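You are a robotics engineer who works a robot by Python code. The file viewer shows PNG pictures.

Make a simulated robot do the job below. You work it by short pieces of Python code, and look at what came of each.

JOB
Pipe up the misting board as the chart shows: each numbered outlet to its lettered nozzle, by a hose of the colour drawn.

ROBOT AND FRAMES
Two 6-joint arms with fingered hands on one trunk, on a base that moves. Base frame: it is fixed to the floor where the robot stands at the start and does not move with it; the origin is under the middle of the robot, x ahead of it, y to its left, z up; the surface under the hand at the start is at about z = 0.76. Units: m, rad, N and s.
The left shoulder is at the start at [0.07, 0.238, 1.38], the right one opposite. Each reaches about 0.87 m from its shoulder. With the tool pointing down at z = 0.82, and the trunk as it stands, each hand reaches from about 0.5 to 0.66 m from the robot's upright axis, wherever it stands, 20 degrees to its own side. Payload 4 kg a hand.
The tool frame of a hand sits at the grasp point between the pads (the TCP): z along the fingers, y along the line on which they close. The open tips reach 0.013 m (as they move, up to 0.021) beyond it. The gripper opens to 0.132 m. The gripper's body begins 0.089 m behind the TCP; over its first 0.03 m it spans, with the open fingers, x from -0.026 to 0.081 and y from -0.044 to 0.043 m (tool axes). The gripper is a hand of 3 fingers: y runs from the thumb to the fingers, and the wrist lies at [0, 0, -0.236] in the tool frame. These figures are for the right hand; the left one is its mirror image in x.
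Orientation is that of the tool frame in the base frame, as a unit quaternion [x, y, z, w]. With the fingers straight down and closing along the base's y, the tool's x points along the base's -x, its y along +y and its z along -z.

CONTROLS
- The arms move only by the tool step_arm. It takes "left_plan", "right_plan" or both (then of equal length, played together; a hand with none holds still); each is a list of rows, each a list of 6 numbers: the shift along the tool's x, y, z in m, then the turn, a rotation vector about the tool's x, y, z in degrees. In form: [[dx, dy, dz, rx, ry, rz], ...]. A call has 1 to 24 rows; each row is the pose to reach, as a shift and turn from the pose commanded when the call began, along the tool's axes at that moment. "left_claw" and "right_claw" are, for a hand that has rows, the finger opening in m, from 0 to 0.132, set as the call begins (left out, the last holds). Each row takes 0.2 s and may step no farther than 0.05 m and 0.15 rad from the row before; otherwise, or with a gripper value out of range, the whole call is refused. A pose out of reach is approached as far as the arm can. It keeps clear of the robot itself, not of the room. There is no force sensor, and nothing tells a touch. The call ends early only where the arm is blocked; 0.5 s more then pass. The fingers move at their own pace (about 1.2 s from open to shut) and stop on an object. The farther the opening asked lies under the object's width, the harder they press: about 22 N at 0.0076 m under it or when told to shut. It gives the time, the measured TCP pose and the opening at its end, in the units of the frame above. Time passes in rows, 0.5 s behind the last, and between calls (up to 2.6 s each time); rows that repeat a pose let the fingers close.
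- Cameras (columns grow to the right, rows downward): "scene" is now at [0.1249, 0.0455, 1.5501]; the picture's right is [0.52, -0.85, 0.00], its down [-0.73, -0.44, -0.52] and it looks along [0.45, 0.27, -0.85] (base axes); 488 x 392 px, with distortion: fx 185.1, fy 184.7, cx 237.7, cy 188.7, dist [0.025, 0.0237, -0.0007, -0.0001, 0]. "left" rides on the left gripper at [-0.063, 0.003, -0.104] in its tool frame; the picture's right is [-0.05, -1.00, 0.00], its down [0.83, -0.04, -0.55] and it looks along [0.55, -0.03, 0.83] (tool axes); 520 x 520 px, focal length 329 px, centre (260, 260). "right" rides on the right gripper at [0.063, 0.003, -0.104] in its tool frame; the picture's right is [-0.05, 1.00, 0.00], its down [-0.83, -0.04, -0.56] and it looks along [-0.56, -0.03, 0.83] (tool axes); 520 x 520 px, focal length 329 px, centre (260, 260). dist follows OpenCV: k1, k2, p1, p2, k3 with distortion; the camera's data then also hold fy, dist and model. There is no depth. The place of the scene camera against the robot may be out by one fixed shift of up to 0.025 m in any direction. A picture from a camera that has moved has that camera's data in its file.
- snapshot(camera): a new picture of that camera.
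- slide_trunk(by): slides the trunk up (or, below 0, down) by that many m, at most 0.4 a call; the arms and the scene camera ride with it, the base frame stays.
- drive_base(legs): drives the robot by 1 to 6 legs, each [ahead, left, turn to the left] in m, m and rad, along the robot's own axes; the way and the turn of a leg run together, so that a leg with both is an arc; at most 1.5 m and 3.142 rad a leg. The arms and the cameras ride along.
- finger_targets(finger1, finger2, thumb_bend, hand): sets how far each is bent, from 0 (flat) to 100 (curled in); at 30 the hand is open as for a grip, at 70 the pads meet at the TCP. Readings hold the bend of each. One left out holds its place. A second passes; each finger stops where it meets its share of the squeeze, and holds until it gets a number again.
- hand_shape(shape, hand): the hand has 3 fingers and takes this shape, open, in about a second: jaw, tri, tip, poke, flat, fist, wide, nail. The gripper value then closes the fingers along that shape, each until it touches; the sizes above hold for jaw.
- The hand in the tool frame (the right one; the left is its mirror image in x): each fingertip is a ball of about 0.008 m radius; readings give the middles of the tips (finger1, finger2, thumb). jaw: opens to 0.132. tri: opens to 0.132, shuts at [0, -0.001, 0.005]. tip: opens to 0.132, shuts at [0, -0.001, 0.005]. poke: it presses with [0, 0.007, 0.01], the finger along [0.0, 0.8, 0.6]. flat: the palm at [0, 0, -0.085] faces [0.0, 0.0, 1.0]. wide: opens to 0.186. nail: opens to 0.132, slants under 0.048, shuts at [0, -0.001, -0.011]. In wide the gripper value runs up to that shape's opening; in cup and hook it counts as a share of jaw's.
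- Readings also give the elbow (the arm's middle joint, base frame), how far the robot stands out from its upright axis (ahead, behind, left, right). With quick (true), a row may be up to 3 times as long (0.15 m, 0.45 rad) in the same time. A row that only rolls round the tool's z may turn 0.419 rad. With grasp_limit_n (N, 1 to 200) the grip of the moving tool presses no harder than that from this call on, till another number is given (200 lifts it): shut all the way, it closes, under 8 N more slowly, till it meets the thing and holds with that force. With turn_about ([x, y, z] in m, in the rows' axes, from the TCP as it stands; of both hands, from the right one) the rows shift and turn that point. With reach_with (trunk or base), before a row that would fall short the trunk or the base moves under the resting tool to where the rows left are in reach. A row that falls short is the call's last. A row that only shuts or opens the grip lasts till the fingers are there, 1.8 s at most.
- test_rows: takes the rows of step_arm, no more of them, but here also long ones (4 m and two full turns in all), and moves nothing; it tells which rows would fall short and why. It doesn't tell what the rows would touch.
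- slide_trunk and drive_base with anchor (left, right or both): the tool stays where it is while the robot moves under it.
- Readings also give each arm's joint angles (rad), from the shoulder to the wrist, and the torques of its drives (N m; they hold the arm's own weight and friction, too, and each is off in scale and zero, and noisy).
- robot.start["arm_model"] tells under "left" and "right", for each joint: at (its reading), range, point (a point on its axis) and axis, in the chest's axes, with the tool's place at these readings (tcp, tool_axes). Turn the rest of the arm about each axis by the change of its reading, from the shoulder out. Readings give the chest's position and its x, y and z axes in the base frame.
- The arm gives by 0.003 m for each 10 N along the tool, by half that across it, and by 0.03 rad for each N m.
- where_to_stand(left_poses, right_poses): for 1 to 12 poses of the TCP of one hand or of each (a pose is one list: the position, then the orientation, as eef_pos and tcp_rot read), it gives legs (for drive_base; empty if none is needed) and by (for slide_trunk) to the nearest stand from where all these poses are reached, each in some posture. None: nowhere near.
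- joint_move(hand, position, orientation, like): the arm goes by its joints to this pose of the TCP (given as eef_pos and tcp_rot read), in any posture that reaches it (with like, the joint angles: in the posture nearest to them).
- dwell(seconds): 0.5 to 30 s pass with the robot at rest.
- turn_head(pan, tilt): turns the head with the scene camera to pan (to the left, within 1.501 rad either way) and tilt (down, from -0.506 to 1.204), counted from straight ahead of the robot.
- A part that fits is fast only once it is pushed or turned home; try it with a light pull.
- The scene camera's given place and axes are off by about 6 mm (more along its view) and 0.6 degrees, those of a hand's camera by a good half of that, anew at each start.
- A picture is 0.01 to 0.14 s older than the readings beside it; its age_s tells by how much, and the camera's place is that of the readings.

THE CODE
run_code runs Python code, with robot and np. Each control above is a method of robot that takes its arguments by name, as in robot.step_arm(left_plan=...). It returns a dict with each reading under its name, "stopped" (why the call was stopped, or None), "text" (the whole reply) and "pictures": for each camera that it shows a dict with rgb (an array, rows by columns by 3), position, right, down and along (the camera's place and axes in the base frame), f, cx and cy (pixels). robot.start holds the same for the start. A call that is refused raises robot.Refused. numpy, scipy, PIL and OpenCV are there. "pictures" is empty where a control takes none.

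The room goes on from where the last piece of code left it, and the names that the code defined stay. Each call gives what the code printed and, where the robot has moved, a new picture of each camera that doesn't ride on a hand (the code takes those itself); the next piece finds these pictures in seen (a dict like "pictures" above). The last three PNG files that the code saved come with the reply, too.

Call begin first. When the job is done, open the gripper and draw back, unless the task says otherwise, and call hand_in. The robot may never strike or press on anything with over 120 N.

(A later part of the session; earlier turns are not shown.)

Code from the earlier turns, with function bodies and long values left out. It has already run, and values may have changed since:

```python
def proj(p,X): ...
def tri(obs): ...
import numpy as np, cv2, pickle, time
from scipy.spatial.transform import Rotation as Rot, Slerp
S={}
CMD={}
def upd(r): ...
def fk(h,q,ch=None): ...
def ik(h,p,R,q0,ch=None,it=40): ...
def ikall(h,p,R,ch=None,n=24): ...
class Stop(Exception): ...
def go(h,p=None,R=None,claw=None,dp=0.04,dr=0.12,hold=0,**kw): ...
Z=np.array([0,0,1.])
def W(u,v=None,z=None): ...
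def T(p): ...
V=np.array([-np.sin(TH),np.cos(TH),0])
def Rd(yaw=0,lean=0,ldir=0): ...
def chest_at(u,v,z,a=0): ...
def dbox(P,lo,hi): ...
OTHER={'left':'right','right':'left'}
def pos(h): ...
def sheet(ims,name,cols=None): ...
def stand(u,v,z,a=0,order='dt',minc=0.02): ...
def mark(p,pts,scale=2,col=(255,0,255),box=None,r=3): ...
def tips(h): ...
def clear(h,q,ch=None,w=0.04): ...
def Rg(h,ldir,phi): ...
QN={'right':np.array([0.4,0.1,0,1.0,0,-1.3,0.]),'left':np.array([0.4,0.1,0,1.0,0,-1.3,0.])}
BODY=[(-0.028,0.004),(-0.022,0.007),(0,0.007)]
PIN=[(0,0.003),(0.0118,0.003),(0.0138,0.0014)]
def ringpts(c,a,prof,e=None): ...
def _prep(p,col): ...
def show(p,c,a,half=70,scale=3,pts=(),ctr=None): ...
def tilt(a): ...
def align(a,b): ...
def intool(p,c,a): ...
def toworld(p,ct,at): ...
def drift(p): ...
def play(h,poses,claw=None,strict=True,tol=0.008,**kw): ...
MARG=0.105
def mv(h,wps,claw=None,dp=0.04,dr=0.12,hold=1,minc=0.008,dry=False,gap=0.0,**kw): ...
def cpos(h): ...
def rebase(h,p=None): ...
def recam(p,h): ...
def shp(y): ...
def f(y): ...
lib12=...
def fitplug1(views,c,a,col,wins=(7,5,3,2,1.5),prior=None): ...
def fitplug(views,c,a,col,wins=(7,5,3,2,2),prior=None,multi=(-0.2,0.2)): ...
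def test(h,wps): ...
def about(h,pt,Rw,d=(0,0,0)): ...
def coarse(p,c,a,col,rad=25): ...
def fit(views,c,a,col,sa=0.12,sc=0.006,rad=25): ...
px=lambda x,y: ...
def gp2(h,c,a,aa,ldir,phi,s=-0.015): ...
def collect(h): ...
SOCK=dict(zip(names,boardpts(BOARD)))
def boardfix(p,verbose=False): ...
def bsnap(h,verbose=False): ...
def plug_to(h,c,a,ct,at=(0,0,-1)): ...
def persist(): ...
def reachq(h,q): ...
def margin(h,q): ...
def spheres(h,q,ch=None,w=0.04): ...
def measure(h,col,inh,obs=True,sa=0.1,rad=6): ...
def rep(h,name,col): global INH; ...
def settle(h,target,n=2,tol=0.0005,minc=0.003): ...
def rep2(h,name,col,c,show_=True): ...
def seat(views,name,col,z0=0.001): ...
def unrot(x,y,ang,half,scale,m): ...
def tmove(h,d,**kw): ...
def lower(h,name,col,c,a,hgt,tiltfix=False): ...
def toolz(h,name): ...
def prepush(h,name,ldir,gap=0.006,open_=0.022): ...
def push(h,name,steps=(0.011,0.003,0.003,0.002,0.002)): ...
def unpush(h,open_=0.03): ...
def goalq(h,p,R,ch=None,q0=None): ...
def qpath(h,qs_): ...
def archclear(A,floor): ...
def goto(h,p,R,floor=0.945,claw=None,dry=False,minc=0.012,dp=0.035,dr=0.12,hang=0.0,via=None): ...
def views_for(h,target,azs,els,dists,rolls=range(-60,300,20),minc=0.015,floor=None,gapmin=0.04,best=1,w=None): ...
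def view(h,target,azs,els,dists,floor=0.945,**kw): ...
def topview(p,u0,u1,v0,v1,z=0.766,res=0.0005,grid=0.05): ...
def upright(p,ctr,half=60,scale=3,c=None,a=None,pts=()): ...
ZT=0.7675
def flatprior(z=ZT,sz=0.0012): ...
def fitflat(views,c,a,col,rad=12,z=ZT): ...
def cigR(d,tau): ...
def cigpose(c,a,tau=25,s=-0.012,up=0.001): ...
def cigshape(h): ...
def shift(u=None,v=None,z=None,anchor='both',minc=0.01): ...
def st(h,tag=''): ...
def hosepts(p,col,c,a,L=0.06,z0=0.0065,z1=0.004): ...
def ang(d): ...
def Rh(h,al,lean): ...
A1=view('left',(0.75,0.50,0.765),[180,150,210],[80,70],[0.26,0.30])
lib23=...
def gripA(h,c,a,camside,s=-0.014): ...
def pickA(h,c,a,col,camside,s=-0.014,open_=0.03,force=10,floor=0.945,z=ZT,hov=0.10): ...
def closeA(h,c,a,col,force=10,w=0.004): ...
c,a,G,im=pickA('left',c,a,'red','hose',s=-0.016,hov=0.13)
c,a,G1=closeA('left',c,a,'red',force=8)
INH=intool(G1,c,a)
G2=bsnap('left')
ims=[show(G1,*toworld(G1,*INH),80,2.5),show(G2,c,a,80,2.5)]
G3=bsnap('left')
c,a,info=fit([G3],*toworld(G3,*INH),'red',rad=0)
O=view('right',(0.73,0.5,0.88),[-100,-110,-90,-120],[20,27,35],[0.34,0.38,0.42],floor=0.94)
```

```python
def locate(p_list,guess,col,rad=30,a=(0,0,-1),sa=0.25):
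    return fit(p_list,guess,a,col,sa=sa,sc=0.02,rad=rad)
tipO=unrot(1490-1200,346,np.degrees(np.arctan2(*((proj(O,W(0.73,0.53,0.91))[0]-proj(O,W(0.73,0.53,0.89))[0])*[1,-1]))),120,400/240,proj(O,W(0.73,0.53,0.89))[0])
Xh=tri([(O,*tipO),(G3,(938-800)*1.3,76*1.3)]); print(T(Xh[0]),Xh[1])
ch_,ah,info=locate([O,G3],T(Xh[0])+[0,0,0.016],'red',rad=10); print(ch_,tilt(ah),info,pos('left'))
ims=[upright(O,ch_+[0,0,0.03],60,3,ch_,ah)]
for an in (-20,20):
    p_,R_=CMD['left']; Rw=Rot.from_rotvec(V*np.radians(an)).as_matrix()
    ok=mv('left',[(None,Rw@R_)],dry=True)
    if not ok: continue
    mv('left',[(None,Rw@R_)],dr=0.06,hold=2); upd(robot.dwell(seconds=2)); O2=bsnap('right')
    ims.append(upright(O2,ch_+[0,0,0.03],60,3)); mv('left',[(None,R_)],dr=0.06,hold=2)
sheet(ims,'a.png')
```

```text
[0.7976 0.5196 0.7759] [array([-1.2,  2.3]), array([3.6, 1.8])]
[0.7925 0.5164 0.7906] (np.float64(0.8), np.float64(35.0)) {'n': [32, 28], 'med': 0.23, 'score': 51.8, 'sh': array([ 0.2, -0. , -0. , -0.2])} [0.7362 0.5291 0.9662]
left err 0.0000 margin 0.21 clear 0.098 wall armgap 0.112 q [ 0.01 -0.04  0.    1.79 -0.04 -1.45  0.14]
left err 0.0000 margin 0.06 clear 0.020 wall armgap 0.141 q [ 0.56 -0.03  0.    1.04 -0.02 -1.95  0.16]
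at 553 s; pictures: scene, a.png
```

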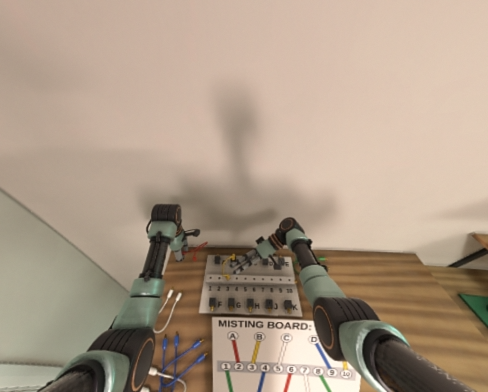

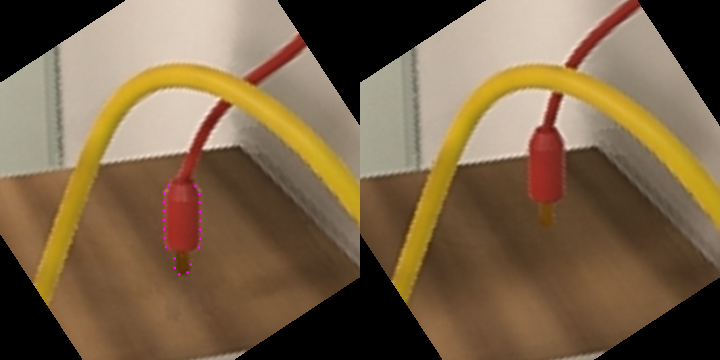

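```python
mv('left',[((0.74,0.53,1.01),Rh('left',-81,22))],dp=0.012,dr=0.05,hold=2); upd(robot.dwell(seconds=1.5))
vw=[bsnap('right'),bsnap('left')]
def hang(vw,guess,col,rad=30):
    c,a,info=fit(vw,guess,-Z,col,sa=0.15,sc=0.02,rad=rad); print('hang',c,tilt(a),info); return c,a
ch_,ah=hang(vw,pos('left')+[0.056,-0.015,-0.16],'red',rad=45)
sheet([upright(vw[0],ch_+[0,0,0.03],70,2.5,ch_,ah),show(vw[1],ch_,ah,70,2.5),mark(vw[1],[],350/520)],'a.png')
```

```text
hang [0.7926 0.5175 0.8582] (np.float64(1.4), np.float64(-108.0)) {'n': [27, 25], 'med': 0.18, 'score': 45.1, 'sh': array([-0.1,  0. ,  0. , -0. ])}
at 558 s; pictures: scene, a.png
```

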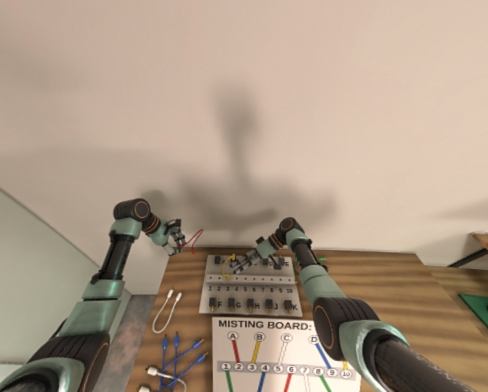

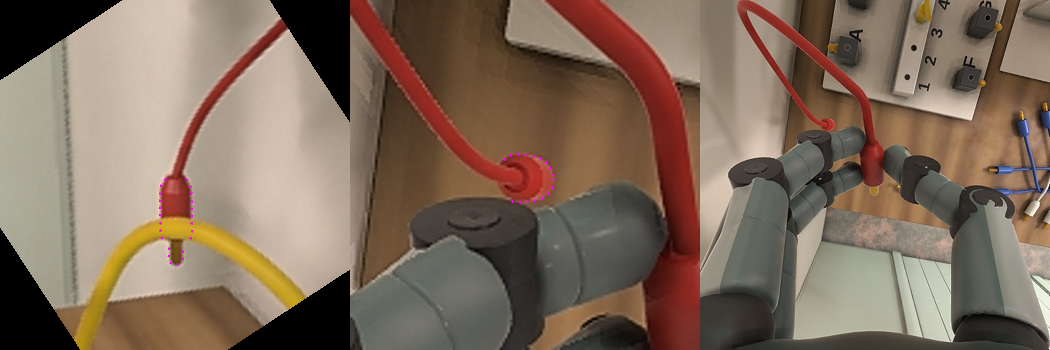

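```python
def dangle_to(h,c,name,hgt,col,wait=1.5,dp=0.008,rad=10):
    tgt=SOCK[name]+[0,0,hgt+0.0138]; d=tgt-c
    wp=[(cpos(h)+[d[0],d[1],max(d[2],0)],None),(cpos(h)+d,None)] if np.linalg.norm(d[:2])>0.01 else [(cpos(h)+d,None)]
    mv(h,wp,dp=dp,hold=2); upd(robot.dwell(seconds=wait)); vw=[bsnap(OTHER[h]),bsnap(h)]
    c,a,info=fit(vw,tgt,-Z,col,sa=0.08,sc=0.01,rad=rad); print('tip-sock',((c+0.0138*a-SOCK[name])*1000).round(1),tilt(a),info); return c,a,vw
ch_,ah,vw=dangle_to('left',ch_,'A',0.015,'red',wait=2.5)
ch_,ah,vw=dangle_to('left',ch_,'A',0.005,'red',dp=0.003,rad=0)
sheet([upright(vw[0],ch_+[0,0,0.0],50,4,ch_,ah,pts=[SOCK['A']]),show(vw[1],ch_,ah,50,4,pts=[SOCK['A']]),mark(vw[1],[],400/520)],'a.png')
```

```text
tip-sock [-2.1  2.2 16.2] (np.float64(1.4), np.float64(50.0)) {'n': [46, 25], 'med': 0.54, 'score': 45.7, 'sh': array([0.1, 0.2, 0. , 0.2])}
tip-sock [-1.9  2.1 16. ] (np.float64(0.6), np.float64(-16.0)) {'n': [45, 20], 'med': 0.41, 'score': 44.9, 'sh': array([ 0.3,  0.2,  0.1, -0.2])}
at 567 s; pictures: scene, a.png
```

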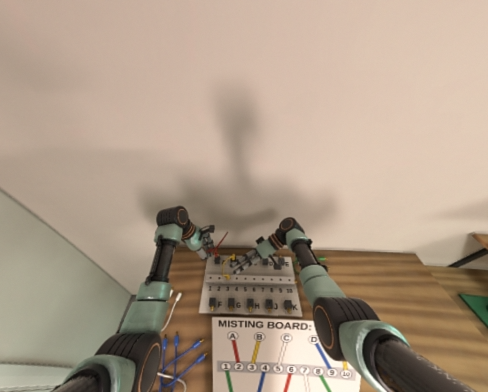

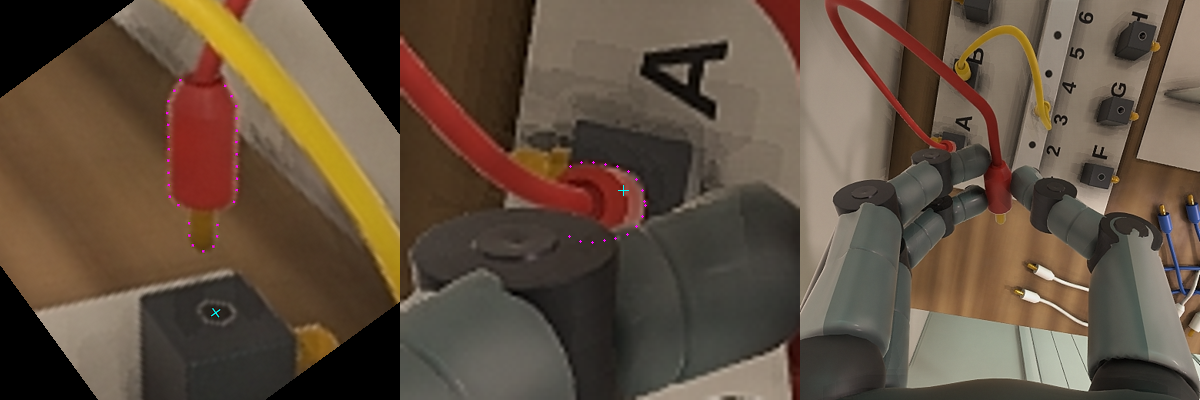

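```python
print(T(vw[1]['tool'][0]),cpos('left'),ch_-cpos('left'))
O=bsnap('right'); im0=upright(O,(0.78,0.40,0.91),150,1.6)
mv('left',[(cpos('left')+[0,0,-0.006],None)],dp=0.003,hold=2); upd(robot.dwell(seconds=1)); vw=[bsnap('right'),bsnap('left')]
ch_,ah=hang(vw,ch_,'red',rad=0); print(T(vw[1]['tool'][0]),((ch_+0.0138*ah-SOCK['A'])*1000).round(1))
sheet([im0,upright(vw[0],(0.78,0.40,0.91),150,1.6),mark(vw[0],[],480/520)],'a.png')
```

```text
[0.7448 0.425  0.9733] [0.7441 0.4237 0.9747] [ 0.0482 -0.0084 -0.1396]
hang [0.7923 0.4153 0.8353] (np.float64(0.7), np.float64(-130.0)) {'n': [46, 21], 'med': 0.48, 'score': 45.2, 'sh': array([ 0.1, -0. ,  0. , -0.1])}
[0.7443 0.4246 0.9682] [-2.2  2.  16.3]
at 569 s; pictures: scene, a.png
```

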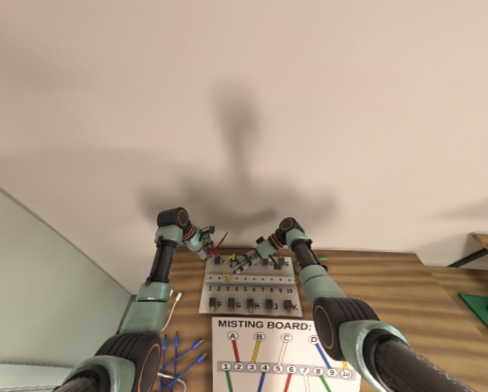

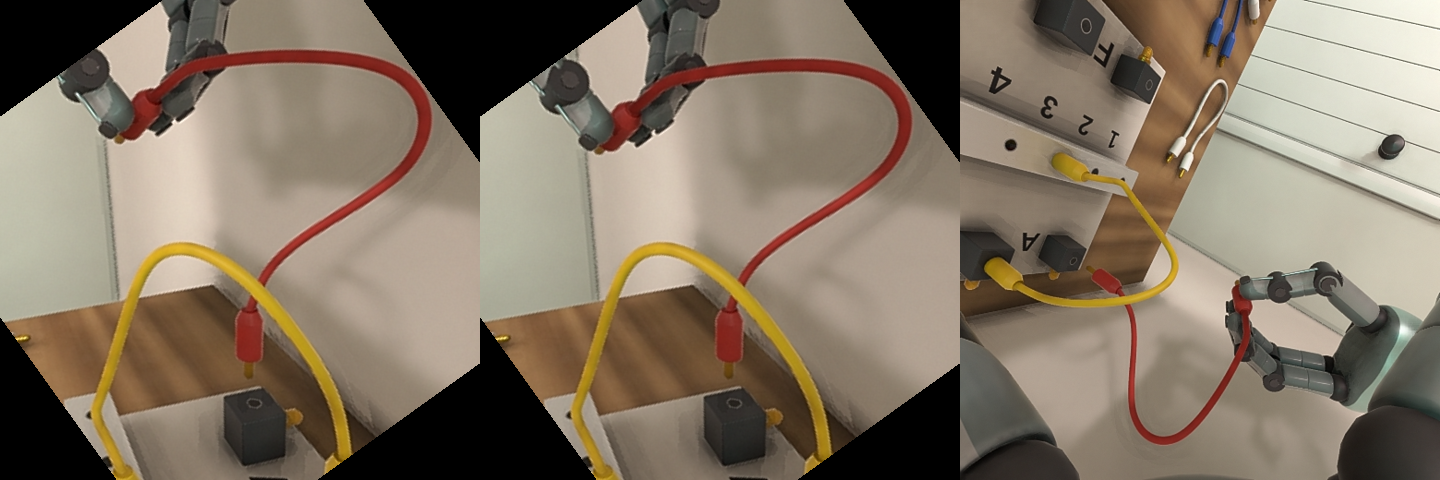

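```python
def probe(d,wait=0.0,dp=0.005):
    global ch_,ah,vw
    mv('left',[(cpos('left')+d,None)],dp=dp,hold=1)
    if wait: upd(robot.dwell(seconds=wait))
    vw=[bsnap('right'),bsnap('left')]; ch_,ah,info=fit(vw,ch_,-Z,'red',sa=0.1,sc=0.02,rad=20)
    print('t',S['t'],'hand',((cpos('left')-SOCK['A'])*1000).round(1),'tip',((ch_+0.0138*ah-SOCK['A'])*1000).round(1),tilt(ah)[0],info['score'])
for d in ([0,0,0.017],[0,0,0.01],[0,0,0.01],[0,0,0],[0,0,-0.006],[0,0,-0.006]): probe(d)
```

```text
t 570.3 hand [-50.3  10.6 180.4] tip [-2.   1.7 16.2] 0.9 44.1
t 571.2 hand [-50.3  10.6 190.4] tip [-2.1  1.5 16.1] 0.9 41.7
t 572.1 hand [-50.3  10.6 200.4] tip [-0.2  2.6 15.3] 1.7 43.0
t 572.6 hand [-50.3  10.6 200.4] tip [-0.   3.5 14.5] 1.9 43.3
t 573.5 hand [-50.3  10.6 194.4] tip [-1.8  1.7 16.5] 1.6 39.5
t 574.2 hand [-50.3  10.6 188.4] tip [-2.   2.  15.9] 0.7 43.2
at 574 s; pictures: scene
```

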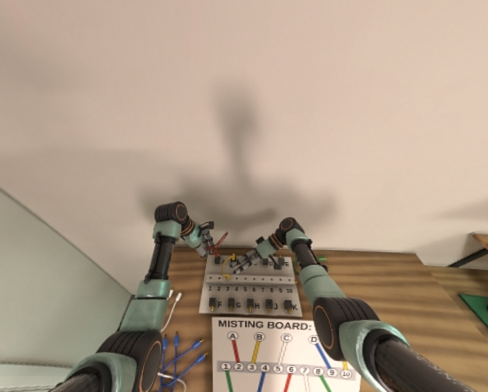

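```python
probe([0,0,-0.02],dp=0.01)
for i in range(4):
    probe([0,0,-0.007],dp=0.007)
    if (ch_+0.0138*ah-SOCK['A'])[2]<0.010: break
sheet([upright(vw[0],(0.78,0.40,0.89),150,1.6),upright(vw[0],SOCK['A']+[0,0,0.02],40,6,ch_,ah,pts=[SOCK['A']])],'a.png')
```

```text
t 575.1 hand [-50.3  10.6 168.4] tip [-2.2  1.3 10.6] 0.2 47.1
t 576.7 hand [-50.3  10.6 161.4] tip [ 1.1 -0.5 -1.4] 1.3 49.5
at 578 s; pictures: scene, a.png
```

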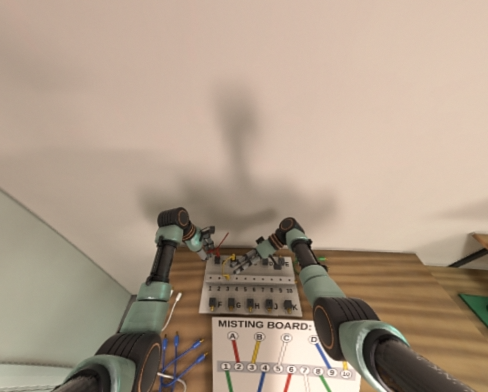

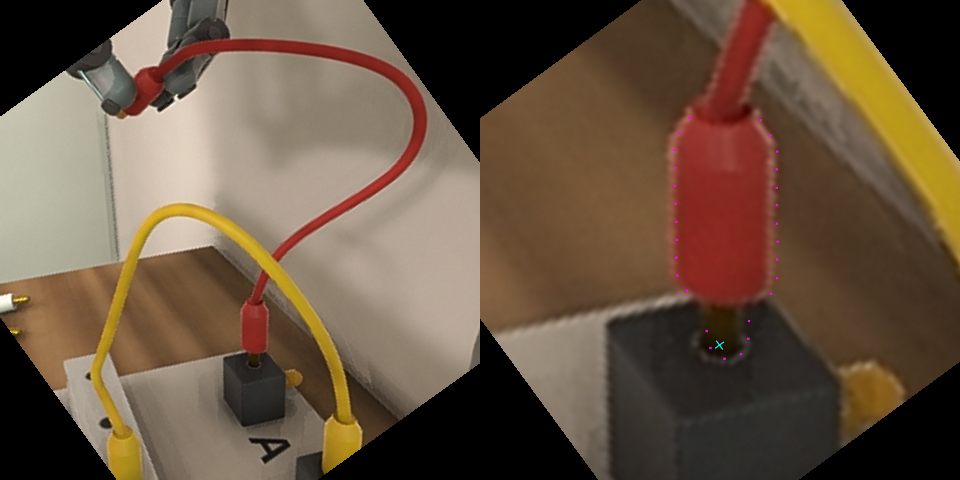

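```python
for i in range(3): probe([0,0,-0.007],dp=0.007)
cs,n=seat(vw[:1],'A','red',0.006); print(((cs-SOCK['A'])*1000).round(1),n)
upright(vw[0],SOCK['A']+[0,0,0.02],40,5,ch_,ah,pts=[SOCK['A']]).save('a.png')
```

```text
t 578.8 hand [-50.3  10.6 154.4] tip [-0.7 -2.5  0.9] 4.0 46.1
t 581.0 hand [-50.3  10.6 147.4] tip [ 1.5  1.9 -4.4] 7.8 46.3
t 582.7 hand [-50.3  10.6 140.4] tip [-4.1  2.1 -0.1] 5.6 45.5
[-5.5  0.1 13.8] [33]
at 583 s; pictures: scene, a.png
```

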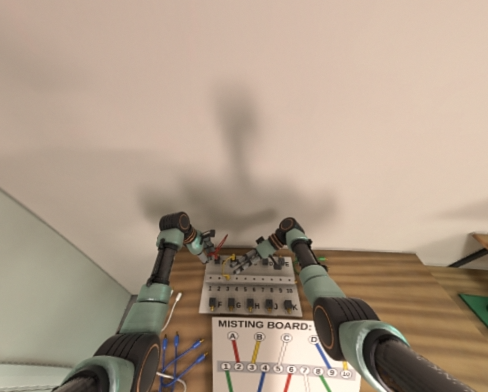

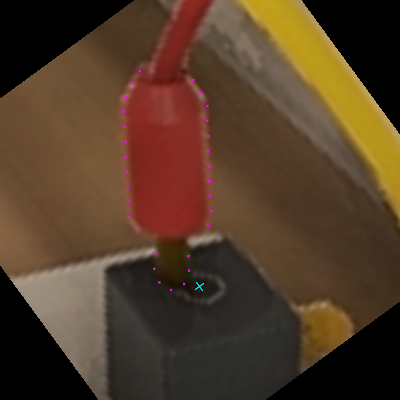

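```python
mv('left',[(cpos('left')+[0,0.0,0.07],None),((0.72,0.47,1.02),None)],dp=0.015,hold=1)
G=bsnap('left'); c,a,info=fit([G],*toworld(G,*INH),'red',rad=5); print(intool(G,c,a),info,S['left_fingertips']); INH=intool(G,c,a)
for al in (-60,-50,-40):
    R=Rh('left',al,85); R=align(R@INH[1],-Z)@R; t=SOCK['2']+[0,0,0.006]-T(R@INH[0]); q=goalq('left',W(t),R)
    print(al,t,T(R[:,2]),q if q is None else (q.round(2),clear('left',q,None,0.012)))
    if q is None: print([x.round(2) for x in ikall('left',W(t),R,n=8)])
```

```text
(array([ 0.0191, -0.0032,  0.011 ]), array([ 0.9832, -0.0801,  0.1642])) {'n': [84], 'med': 0.48, 'score': 49.9, 'sh': array([-0.1,  0. ])} [[-0.0121, 0.0111, 0.006], [0.0123, 0.0119, 0.0049], [-0.0003, -0.0143, 0.0048]]
-60 [0.7034 0.4021 0.8321] [ 0.5019 -0.8492 -0.1642] None
[]
-50 [0.7022 0.4016 0.8321] [ 0.6418 -0.7491 -0.1642] None
[]
-40 [0.701  0.4008 0.8321] [ 0.7621 -0.6263 -0.1642] None
[array([ 0.11,  0.01,  0.  ,  0.47,  2.28, -1.  , -1.21])]
at 586 s; pictures: scene
```

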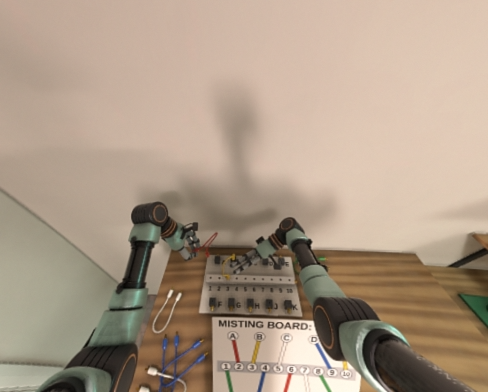

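```python
def goalq(h,p,R,ch=None,q0=None,wide=False):
    q0=np.array(S[h+'_joint angles'] if q0 is None else q0,float); sols=[]; sg=1
    for s in [q0]+[np.r_[QN[h][:6],q7] for q7 in(0,2.2,-2.2)]+[np.array([0.1,0.2,0,1.0,1.6,-1.0,q7]) for q7 in (-1,1)]:
        q,e=ik(h,p,R,s,ch,it=30)
        if e<5e-4 and q[5]<-0.15 and abs(q[4])<2.5 and q[1]<1.3 and margin(h,q)>=MARG:
            sols.append(q)
            if s is q0 and np.abs(q-q0).max()<1.5: break
    return min(sols,key=lambda q:np.abs(q-q0).sum()) if sols else None
for al in (-65,-50):
    R=Rh('left',al,85); R=align(R@INH[1],-Z)@R; t=SOCK['2']+[0,0,0.006]-T(R@INH[0])
    for bu in (0.24,0.30):
        for cz in (1.32,1.36,1.40,1.43):
            ch=chest_at(bu,0.30,cz); q=goalq('left',W(t),R,ch)
            if q is not None: print(al,bu,cz,q.round(2),{k:round(float(v),3) for k,v in clear('left',q,ch,0.012).items()})
```

```text
-65 0.24 1.32 [-0.07  0.17  0.    1.29  1.73 -1.14 -0.38] {'chart': 0.157, 'wall': 0.147, 'table': 0.045, 'board': 0.023, 'shelf': 1.003}
-65 0.24 1.36 [ 0.    0.15  0.    1.07  1.77 -1.17 -0.54] {'chart': 0.157, 'wall': 0.147, 'table': 0.047, 'board': 0.023, 'shelf': 1.003}
-65 0.24 1.4 [ 0.12  0.13  0.    0.77  1.81 -1.22 -0.73] {'chart': 0.157, 'wall': 0.147, 'table': 0.049, 'board': 0.023, 'shelf': 1.003}
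-65 0.24 1.43 [ 0.33  0.12  0.    0.3   1.86 -1.29 -1.  ] {'chart': 0.15, 'wall': 0.147, 'table': 0.054, 'board': 0.023, 'shelf': 1.003}
-65 0.3 1.32 [-0.25  0.2   0.    1.46  1.76 -1.12 -0.4 ] {'chart': 0.157, 'wall': 0.147, 'table': 0.046, 'board': 0.023, 'shelf': 1.003}
-65 0.3 1.36 [-0.19  0.17  0.    1.26  1.8  -1.15 -0.54] {'chart': 0.157, 'wall': 0.147, 'table': 0.047, 'board': 0.023, 'shelf': 1.003}
-65 0.3 1.4 [-0.09  0.15  0.    1.01  1.83 -1.19 -0.7 ] {'chart': 0.157, 'wall': 0.147, 'table': 0.049, 'board': 0.023, 'shelf': 1.003}
-65 0.3 1.43 [ 0.01  0.13  0.    0.77  1.86 -1.23 -0.85] {'chart': 0.156, 'wall': 0.147, 'table': 0.051, 'board': 0.023, 'shelf': 1.003}
-50 0.24 1.32 [-0.24  0.11  0.    1.46  1.76 -0.86 -0.39] {'chart': 0.143, 'wall': 0.154, 'table': 0.045, 'board': 0.018, 'shelf': 1.0}
-50 0.24 1.36 [-0.17  0.09  0.    1.26  1.85 -0.9  -0.56] {'chart': 0.143, 'wall': 0.154, 'table': 0.047, 'board': 0.018, 'shelf': 1.0}
-50 0.24 1.4 [-0.08  0.08  0.    1.02  1.95 -0.95 -0.74] {'chart': 0.143, 'wall': 0.154, 'table': 0.049, 'board': 0.018, 'shelf': 1.0}
-50 0.24 1.43 [ 0.02  0.07  0.    0.77  2.02 -1.01 -0.9 ] {'chart': 0.143, 'wall': 0.154, 'table': 0.052, 'board': 0.018, 'shelf': 1.0}
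-50 0.3 1.32 [-0.41  0.12  0.    1.59  1.81 -0.85 -0.45] {'chart': 0.143, 'wall': 0.154, 'table': 0.046, 'board': 0.018, 'shelf': 1.0}
-50 0.3 1.36 [-0.34  0.1   0.    1.4   1.89 -0.89 -0.6 ] {'chart': 0.143, 'wall': 0.154, 'table': 0.048, 'board': 0.018, 'shelf': 1.0}
-50 0.3 1.4 [-0.25  0.09  0.    1.18  1.97 -0.95 -0.76] {'chart': 0.143, 'wall': 0.154, 'table': 0.05, 'board': 0.018, 'shelf': 1.0}
-50 0.3 1.43 [-0.17  0.08  0.    0.97  2.04 -1.   -0.9 ] {'chart': 0.143, 'wall': 0.154, 'table': 0.052, 'board': 0.018, 'shelf': 1.0}
at 586 s; pictures: none, as the robot has not moved
```

```python
R=Rh('left',-55,85); R=align(R@INH[1],-Z)@R
goto('left',(0.705,0.43,0.99),R,dp=0.015,dr=0.07,floor=0.93)
goto('right',(0.75,0.05,1.10),Rd(-180,40,0))
shift(u=0.30,z=1.42,anchor='left')
O=view('right',(0.72,0.41,0.88),[-115,-105,-125,-95],[20,27,35],[0.28,0.31,0.34,0.38],floor=0.94)
c,a,vw,info=measure('left','red',INH); INH=intool(vw[-1],c,a); print(c,tilt(a),INH,info)
sheet([upright(vw[0],(0.73,0.43,0.93),140,2,c,a),mark(vw[1],[],560/520)],'a.png')
```

```text
view right {'az': -95.0, 'el': 20.0, 'd': 0.28, 'roll': 220.0, 'clear': 0.019, 'gap': 0.117}
no path [0.0509 0.2594 0.1048 0.2708] [ 0.0188  0.0974 -0.011   0.0916]
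Traceback (most recent call last):
  File "code117", line 6, in <module>
    O=view('right',(0.72,0.41,0.88),[-115,-105,-125,-95],[20,27,35],[0.28,0.31,0.34,0.38],floor=0.94)
Stop: no path
at 607 s; pictures: scene
```

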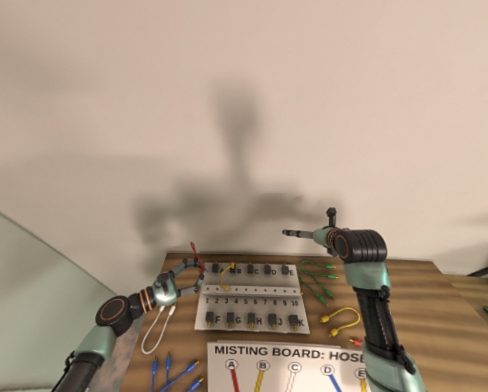

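```python
lib24=r'''
DONE=[('3','B')]
def archclear(A,floor=0.945):
    P=A[:,:3]; best=(dbox(P,(0.585,0.05,0.7),(0.83,0.47,0.81+max(0,floor-0.945)))-A[:,3]).min()
    for s1_,s2_ in DONE:
        a,b=SOCK[s1_],SOCK[s2_]; lo=np.minimum(a,b)-[0.012,0.025,0.1]; hi=np.maximum(a,b)+[0.012,0.025,0]; hi[2]=floor
        best=min(best,(dbox(P,lo,hi)-A[:,3]).min())
    return best
def view(h,target,azs,els,dists,floor=0.945,**kw):
    vs=views_for(h,target,azs,els,dists,floor=floor,best=3,**kw)
    for v in vs:
        try: goto(h,v['p'],v['R'],floor=floor)
        except Stop as e:
            if 'no path' in str(e) or 'goal' in str(e): continue
            raise
        print('view',h,{k:(round(float(v[k]),3)) for k in('az','el','d','roll','clear','gap')})
        go(h,hold=1); return bsnap(h)
    raise Stop('no view')
'''
open('lib24.py','w').write(lib24); exec(lib24)
O=view('right',(0.72,0.41,0.88),[-115,-105,-125,-95],[20,27,35],[0.28,0.31,0.34,0.38])
c,a,vw,info=measure('left','red',INH); INH=intool(vw[-1],c,a); print(c,tilt(a),INH,info)
sheet([upright(vw[0],(0.73,0.43,0.93),140,2,c,a),mark(vw[1],[],560/520)],'a.png')
```

```text
no path [0.0509 0.2594 0.1848 0.2708] [0.0188 0.0974 0.0476 0.0916]
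view right {'az': -115.0, 'el': 20.0, 'd': 0.31, 'roll': 220.0, 'clear': 0.024, 'gap': 0.124}
[0.7068 0.4258 0.9714] (np.float64(2.0), np.float64(-147.0)) (array([ 0.0176, -0.0033,  0.0084]), array([ 0.9798, -0.1143,  0.1639])) {'n': [43, 83], 'med': 0.34, 'score': 86.7, 'sh': array([ 1.8,  0.4, -0.2,  0.1])}
at 615 s; pictures: scene, a.png
```

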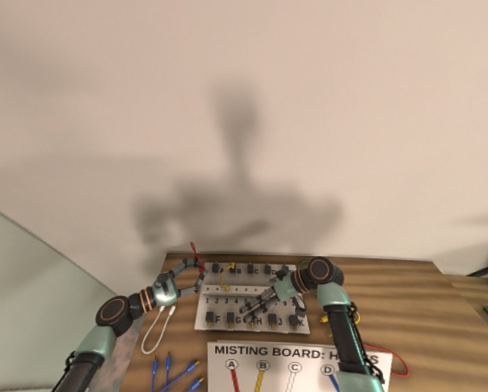

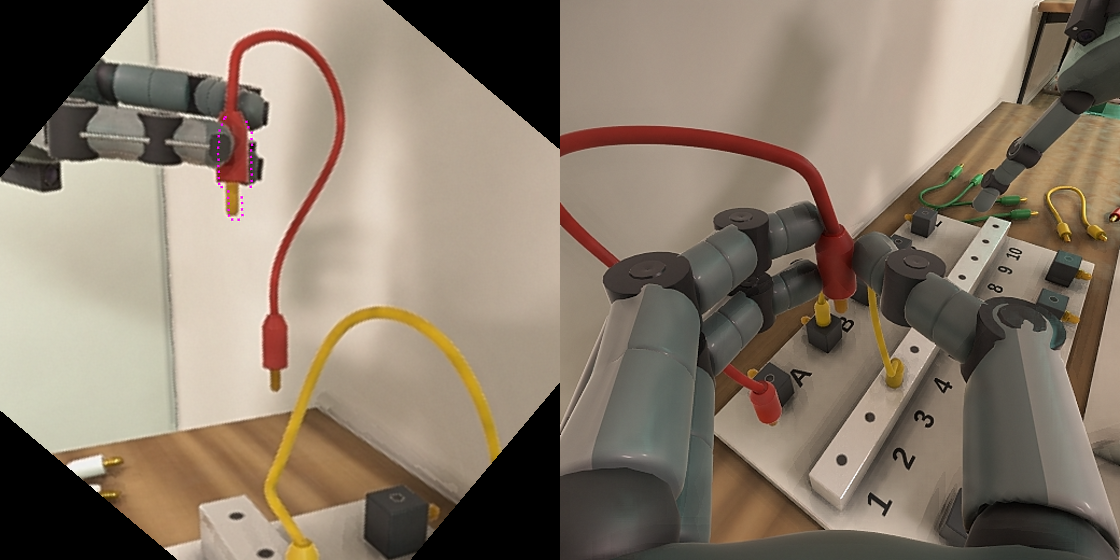

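```python
wp=plug_to('left',c,a,SOCK['2']+[0,0,0.13]); mv('left',[wp],dp=0.01,dr=0.03,hold=1)
ims=[]
for dz in (0.05,0.03,0.02):
    mv('left',[(cpos('left')+[0,0,-dz],None)],dp=0.008,hold=2); O=bsnap('right'); ims.append(upright(O,(0.735,0.41,0.86),110,1.8))
c1,a1,vw=rep('left','2','red')
ims.append(show(vw[1],c1,a1,90,2.2,pts=[SOCK['2']]))
sheet(ims,'a.png')
```

```text
tip-sock [ 1.6 -0.9 13.2] tilt (np.float64(2.2), np.float64(123.0)) tool-cmd [ 0.9 -0.1 -1.3] inh [19.  -3.1 10.2] [ 0.99 -0.11  0.13] tq [3.59, -0.04, -0.16, 5.32, 0.68, -0.56, -0.13] 0.0114 64.6
at 622 s; pictures: scene, a.png
```

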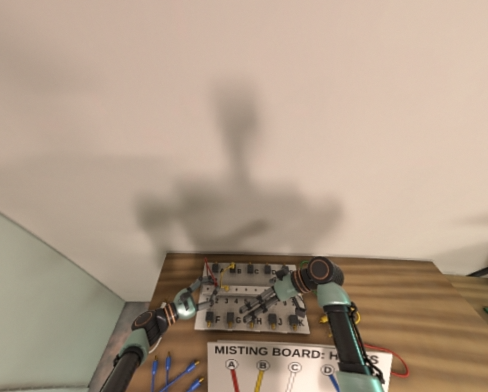

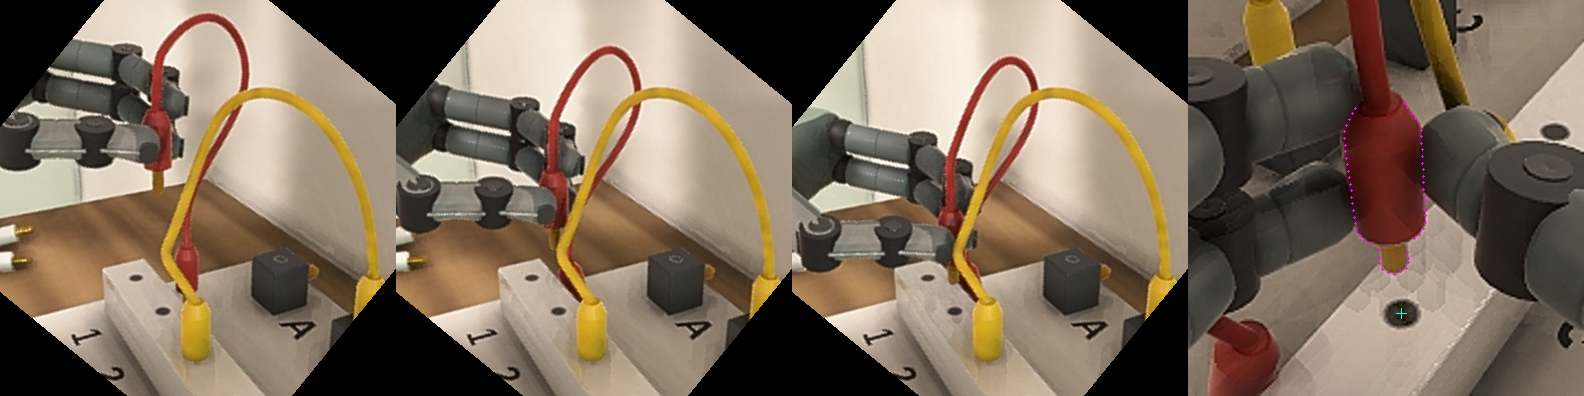

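```python
O=view('right',(0.71,0.40,0.825),[-130,-125,-135,-120],[22,28,35],[0.24,0.27,0.30,0.33],minc=0.012)
c1,a1,vw=rep('left','2','red')
print(fit(vw[:1],c1,a1,'red',rad=0,sa=0.05,sc=0.002))
sheet([upright(vw[0],SOCK['2']+[0,0,0.02],50,5,c1,a1,pts=[SOCK['2']]),show(vw[1],c1,a1,62,4,pts=[SOCK['2']])],'a.png')
```

```text
view right {'az': -120.0, 'el': 22.0, 'd': 0.33, 'roll': 200.0, 'clear': 0.015, 'gap': 0.15}
tip-sock [ 1.2 -0.7 13.7] tilt (np.float64(1.5), np.float64(121.0)) tool-cmd [ 0.3  0.1 -1.1] inh [18.7 -3.  10.2] [ 0.98 -0.11  0.14] tq [3.45, 0.51, -0.42, 5.2, 0.84, -0.57, -0.18] 0.0114 65.4
(array([0.7049, 0.3939, 0.8364]), array([-0.0244, -0.0915, -0.9955]), {'n': [28], 'med': 0.57, 'score': 17.8, 'sh': array([0.4, 0.1])})
at 625 s; pictures: scene, a.png
```

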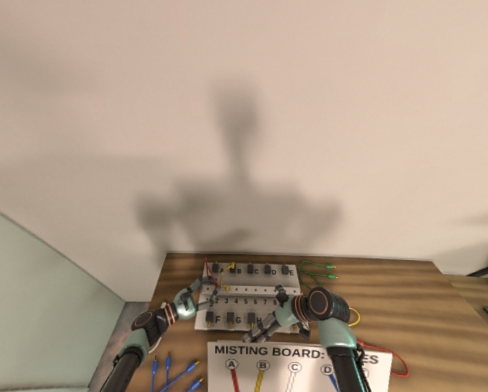

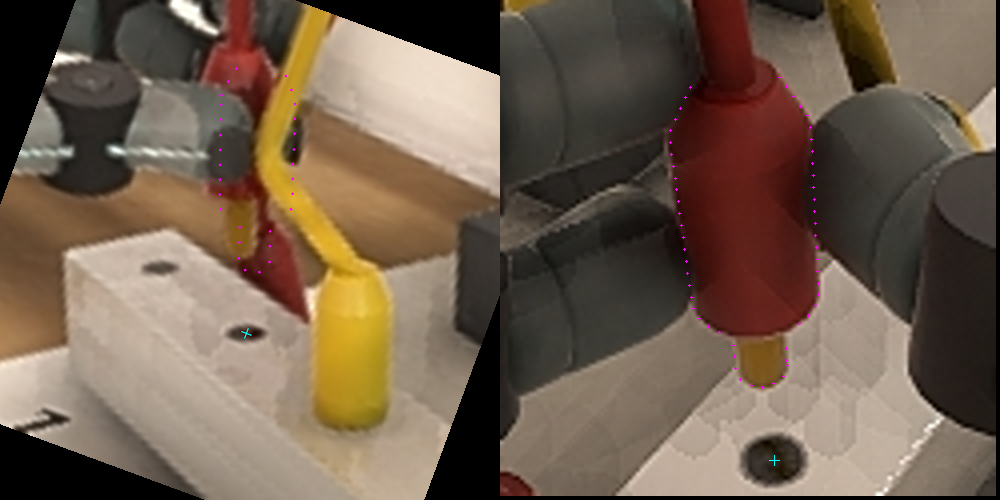

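```python
lib25=lib12.split('def fitplug(views')[0].replace("_fit1=fitplug\n","")
lib25=lib25.replace(".max(0)-0.12-(",".max(0)-0.12+x[5+2*len(views)+j]*1000-(")
lib25=lib25.replace("r.append(x[5:]*1000*0.7)","r.append(x[5:5+2*len(views)]*1000*1.0); r.append(x[5+2*len(views):]*1000*(1.2 if len(views)>1 else 8))")
lib25=lib25.replace("np.zeros(5+2*len(views))","np.zeros(5+3*len(views))").replace("[0.001]*(2*len(views))","[0.001]*(3*len(views))")
lib25+=r'''
def maskscore(p,c,a,col):
    pb,pg,_=_prep(p,col); sc=0
    for prof,m,w in((PIN,pg,2.5),(BODY,pb,1.0)):
        h=cv2.convexHull(proj(p,ringpts(W(c),W(a),prof)).astype(np.float32))[:,0]
        lo=np.floor(h.min(0)).astype(int)-4; hi=np.ceil(h.max(0)).astype(int)+5
        if lo.min()<0 or hi.max()>519: continue
        k=np.zeros((hi[1]-lo[1],hi[0]-lo[0]),np.uint8); cv2.fillConvexPoly(k,np.round((h-lo)*16).astype(np.int32),255,cv2.LINE_AA,4); k=k/255.
        ring=cv2.dilate(k,np.ones((5,5)))-k; sub=m[lo[1]:hi[1],lo[0]:hi[0]]; sc+=w*((k*sub).sum()-0.5*(ring*sub).sum())
    return sc
def measure(h,col,inh,obs=True,sa=0.08,rad=6,span=0.007):
    G=bsnap(h); c,a=toworld(G,*inh)
    c,a,info=fit([G],c,a,col,sa=sa*0.6,rad=rad,sc=0.0015)
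    if not obs: return c,a,[G],info
    O=bsnap(OTHER[h]); d=c-T(G['position']); d/=np.linalg.norm(d); ts=np.arange(-span,span+1e-6,0.0005)
    sc=np.array([maskscore(O,c+t*d,a,col) for t in ts]); t=ts[(sc*(1-0.1*(ts/span)**2)).argmax()]; c=c+t*d; c0=c.copy(); a0=a.copy()
    c,a,info=fitplug1([O,G],c,a,col,(3,2,2),lambda cc,aa:np.r_[(aa-a0)/sa,(cc-c0)/0.002]*0.7); info['t']=round(t*1000,1)
    return c,a,[O,G],info
'''
open('lib25.py','w').write(lib25); exec(lib25)
c1,a1,vw=rep('left','2','red'); c1,a1,vw=rep('left','2','red')
sheet([upright(vw[0],SOCK['2']+[0,0,0.02],40,5,c1,a1,pts=[SOCK['2']]),show(vw[1],c1,a1,66,3,pts=[SOCK['2']])],'a.png')
```

```text
tip-sock [-0.9  1.6 16.8] tilt (np.float64(0.3), np.float64(125.0)) tool-cmd [ 0.3  0.1 -1.1] inh [16.2 -2.9  6.3] [ 0.98 -0.11  0.16] tq [3.45, 0.51, -0.42, 5.2, 0.84, -0.57, -0.18] 0.0114 73.2
tip-sock [-0.8  1.6 16.8] tilt (np.float64(0.3), np.float64(125.0)) tool-cmd [ 0.3  0.1 -1.1] inh [16.2 -2.9  6.3] [ 0.98 -0.11  0.16] tq [3.45, 0.51, -0.42, 5.2, 0.84, -0.57, -0.18] 0.0114 72.0
at 625 s; pictures: a.png
```

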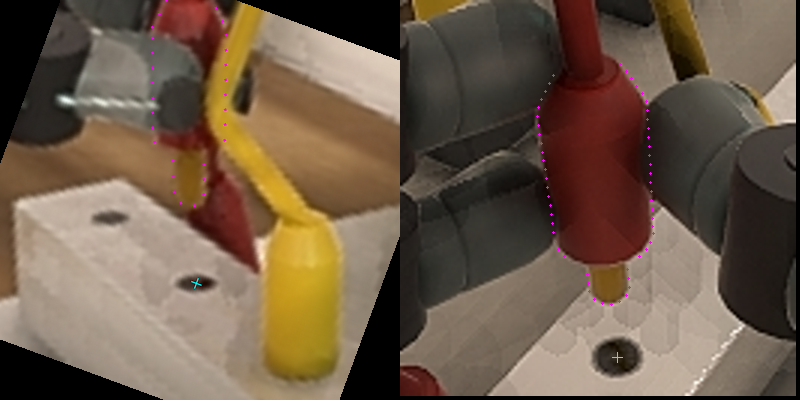

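```python
def rep(h,name,col,obs=True):
    global INH
    c,a,vw,info=measure(h,col,INH,obs=obs,span=0.004); tip=c+0.0138*a; INH=intool(vw[-1],c,a)
    print('tip',((tip-SOCK[name])*1000).round(1),'tilt',tilt(a)[0],'t-cmd',((T(vw[-1]['tool'][0])-cpos(h))*1000).round(1),'inh',(INH[0]*1000).round(1),INH[1].round(2),'tq',S[h+'_joint torques'][0],S[h+'_joint torques'][3],info['score'],info.get('t'))
    return c,a,vw
def predicted(h,name):
    G=bsnap(h); c,a=toworld(G,*INH); print('pred tip',((c+0.0138*a-SOCK[name])*1000).round(1),'t-cmd',((T(G['tool'][0])-cpos(h))*1000).round(1),'tq',S[h+'_joint torques'][0],S[h+'_joint torques'][3]); return c,a,G
def insert(h,name,col,c,a,depth=0.009):
    c,a,vw=lower(h,name,col,c,a,0.006)
    for i in range(3):
        c,a,vw=lower(h,name,col,c,a,0.0025)
        e=(c+0.0138*a-SOCK[name])
        if np.linalg.norm(e[:2])<0.0008: break
    ims=[upright(vw[0],SOCK[name]+[0,0,0.012],32,5,c,a,pts=[SOCK[name]]),show(vw[1],c,a,53,3,pts=[SOCK[name]])]
    if np.linalg.norm(e[:2])>0.0013: print('NOT ALIGNED'); return c,a,vw,ims
    d=-e*[0.6,0.6,1]-[0,0,0.003]; mv(h,[(cpos(h)+d,None)],dp=0.003,hold=1,minc=0.003); predicted(h,name)
    mv(h,[(cpos(h)+[0,0,0.003-depth],None)],dp=0.002,hold=2,minc=0.003); c,a,G=predicted(h,name); O=bsnap(OTHER[h])
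    ims+=[upright(O,SOCK[name]+[0,0,0.012],32,5,c,a,pts=[SOCK[name]]),show(G,c,a,53,3,pts=[SOCK[name]])]
    return c,a,[O,G],ims
c1,a1,vw,ims=insert('left','2','red',c1,a1); sheet(ims,'a.png')
```

```text
tip [ 0.8 -0.   6.2] tilt 0.2 t-cmd [ 0.8  0.4 -0.5] inh [16.4 -2.9  6.8] [ 0.98 -0.11  0.17] tq 3.38 5.78 71.2 -3.0
tip [-0.1 -0.7  1.6] tilt 0.8 t-cmd [ 0.7 -0.3 -1.1] inh [16.7 -2.9  7. ] [ 0.98 -0.12  0.16] tq 4.06 5.14 65.9 -3.5
pred tip [-0.1  0.1 -3.2] t-cmd [ 0.6  0.1 -1.3] tq 3.62 4.38
pred tip [-0.5  0.5 -8.4] t-cmd [ 0.2  0.5 -0.6] tq 2.26 3.29
at 629 s; pictures: scene, a.png
```

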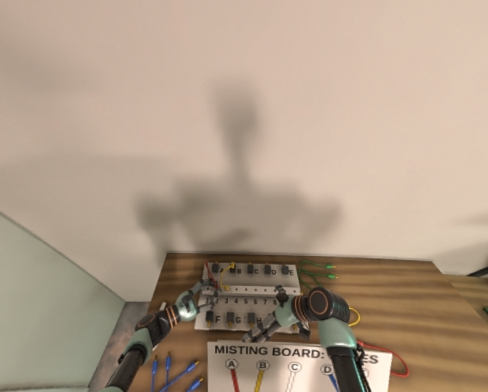

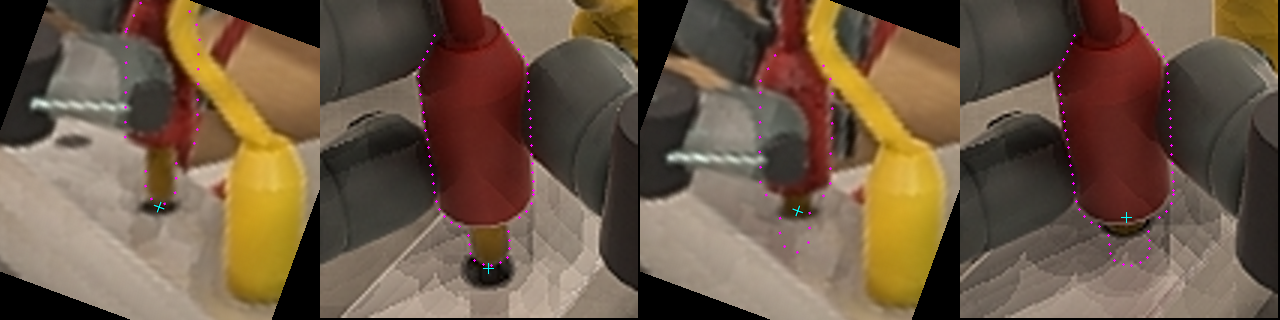

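```python
mv('left',[(cpos('left')+[0,0,-0.003],None)],dp=0.0015,hold=2,minc=0.003); predicted('left','2')
go('left',claw=0.024,hold=2,grasp_limit_n=20)
tmove('left',[0,0,-0.05],dp=0.008,hold=1,minc=0.003)
mv('left',[(cpos('left')+[0,0.0,0.03],None)],dp=0.01,hold=2,claw=0.07)
vw=[bsnap('right'),bsnap('left')]; cs,n=seat(vw,'2','red',0.005); print(((cs-SOCK['2'])*1000).round(1),n)
sheet([upright(vw[0],(0.735,0.41,0.85),100,2.8),mark(vw[1],[],560/520)],'a.png')
```

```text
pred tip [ -0.2  -0.2 -10.2] t-cmd [ 0.4 -0.   0.6] tq 2.24 2.09
[ 0.1 -0.   4.6] [31, 49]
at 635 s; pictures: scene, a.png
```

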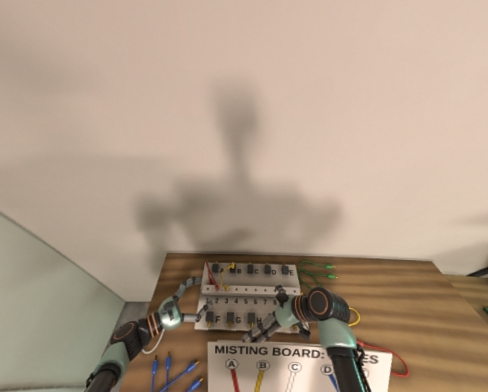

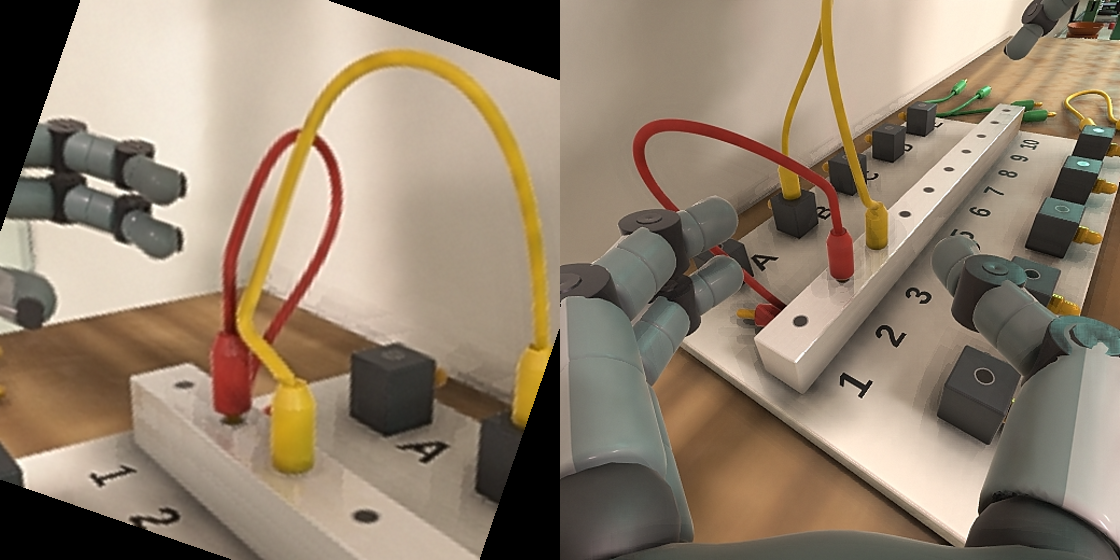

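```python
mv('left',[(cpos('left')+[0,0.02,0.08],None)],dp=0.02)
goto('right',(0.75,0.05,1.08),Rd(-180,40,0))
goto('left',(0.75,0.50,0.98),Rd(0,20,0),claw=0.05)
shift(u=0.27,v=0.215,z=1.46,anchor=None)
goto('left',(0.706,0.41,0.955),Rg('left',90,0)); G=bsnap('left')
O=view('right',(0.72,0.41,0.83),[-115,-105,-125],[22,28,35],[0.28,0.31,0.34,0.38],minc=0.012)
sheet([mark(G,[],1.1),upright(O,(0.735,0.41,0.85),100,2.8)],'a.png')
```

```text
no IK for goal [array([-0.24,  0.14,  0.  ,  2.42,  0.08, -1.48,  1.68])]
Traceback (most recent call last):
  File "code124", line 3, in <module>
    goto('right',(0.75,0.05,1.08),Rd(-180,40,0))
    ~~~~^^^^^^^^^^^^^^^^^^^^^^^^^^^^^^^^^^^^^^^^
Stop: no ik
at 636 s; pictures: scene
```

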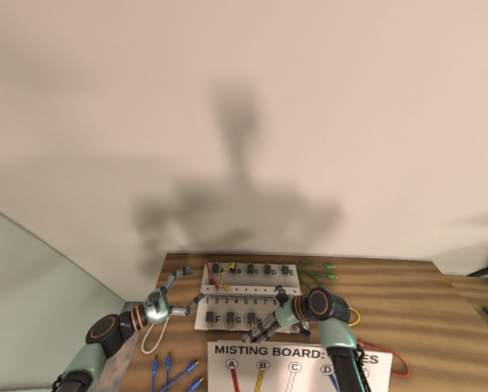

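```python
lib26=r'''
def park(h,q7=None,**kw):
    q0=np.array(S[h+'_joint angles'],float)
    q=np.array([-0.2,0.05,0,2.3,0,-1.45,np.clip(q0[6],-2.2,2.2) if q7 is None else q7]); p,R,_=fk(h,q); return goto(h,T(p),R,**kw)
def restand(u,v,z,a=0):
    """both hands parked: move the base, trunk up first or down last"""
    stand(u,v,z,a,order='td' if z>S['chest position'][2] else 'dt'); rebase('left'); rebase('right')
'''
open('lib26.py','w').write(lib26); exec(lib26)
park('right'); park('left',q7=0,claw=0.05); print(pos('left'),pos('right'))
restand(0.27,0.215,1.46)
goto('left',(0.706,0.41,0.955),Rg('left',90,0)); G=bsnap('left')
O=view('right',(0.72,0.41,0.83),[-115,-105,-125],[22,28,35],[0.28,0.31,0.34,0.38],minc=0.012)
sheet([mark(G,[],1.1),upright(O,(0.735,0.41,0.85),100,2.8)],'a.png')
```

```text
[0.7619 0.5547 1.0465] [0.7672 0.0553 1.0462]
view right {'az': -105.0, 'el': 28.0, 'd': 0.31, 'roll': -60.0, 'clear': 0.04, 'gap': 0.061}
at 656 s; pictures: scene, a.png
```

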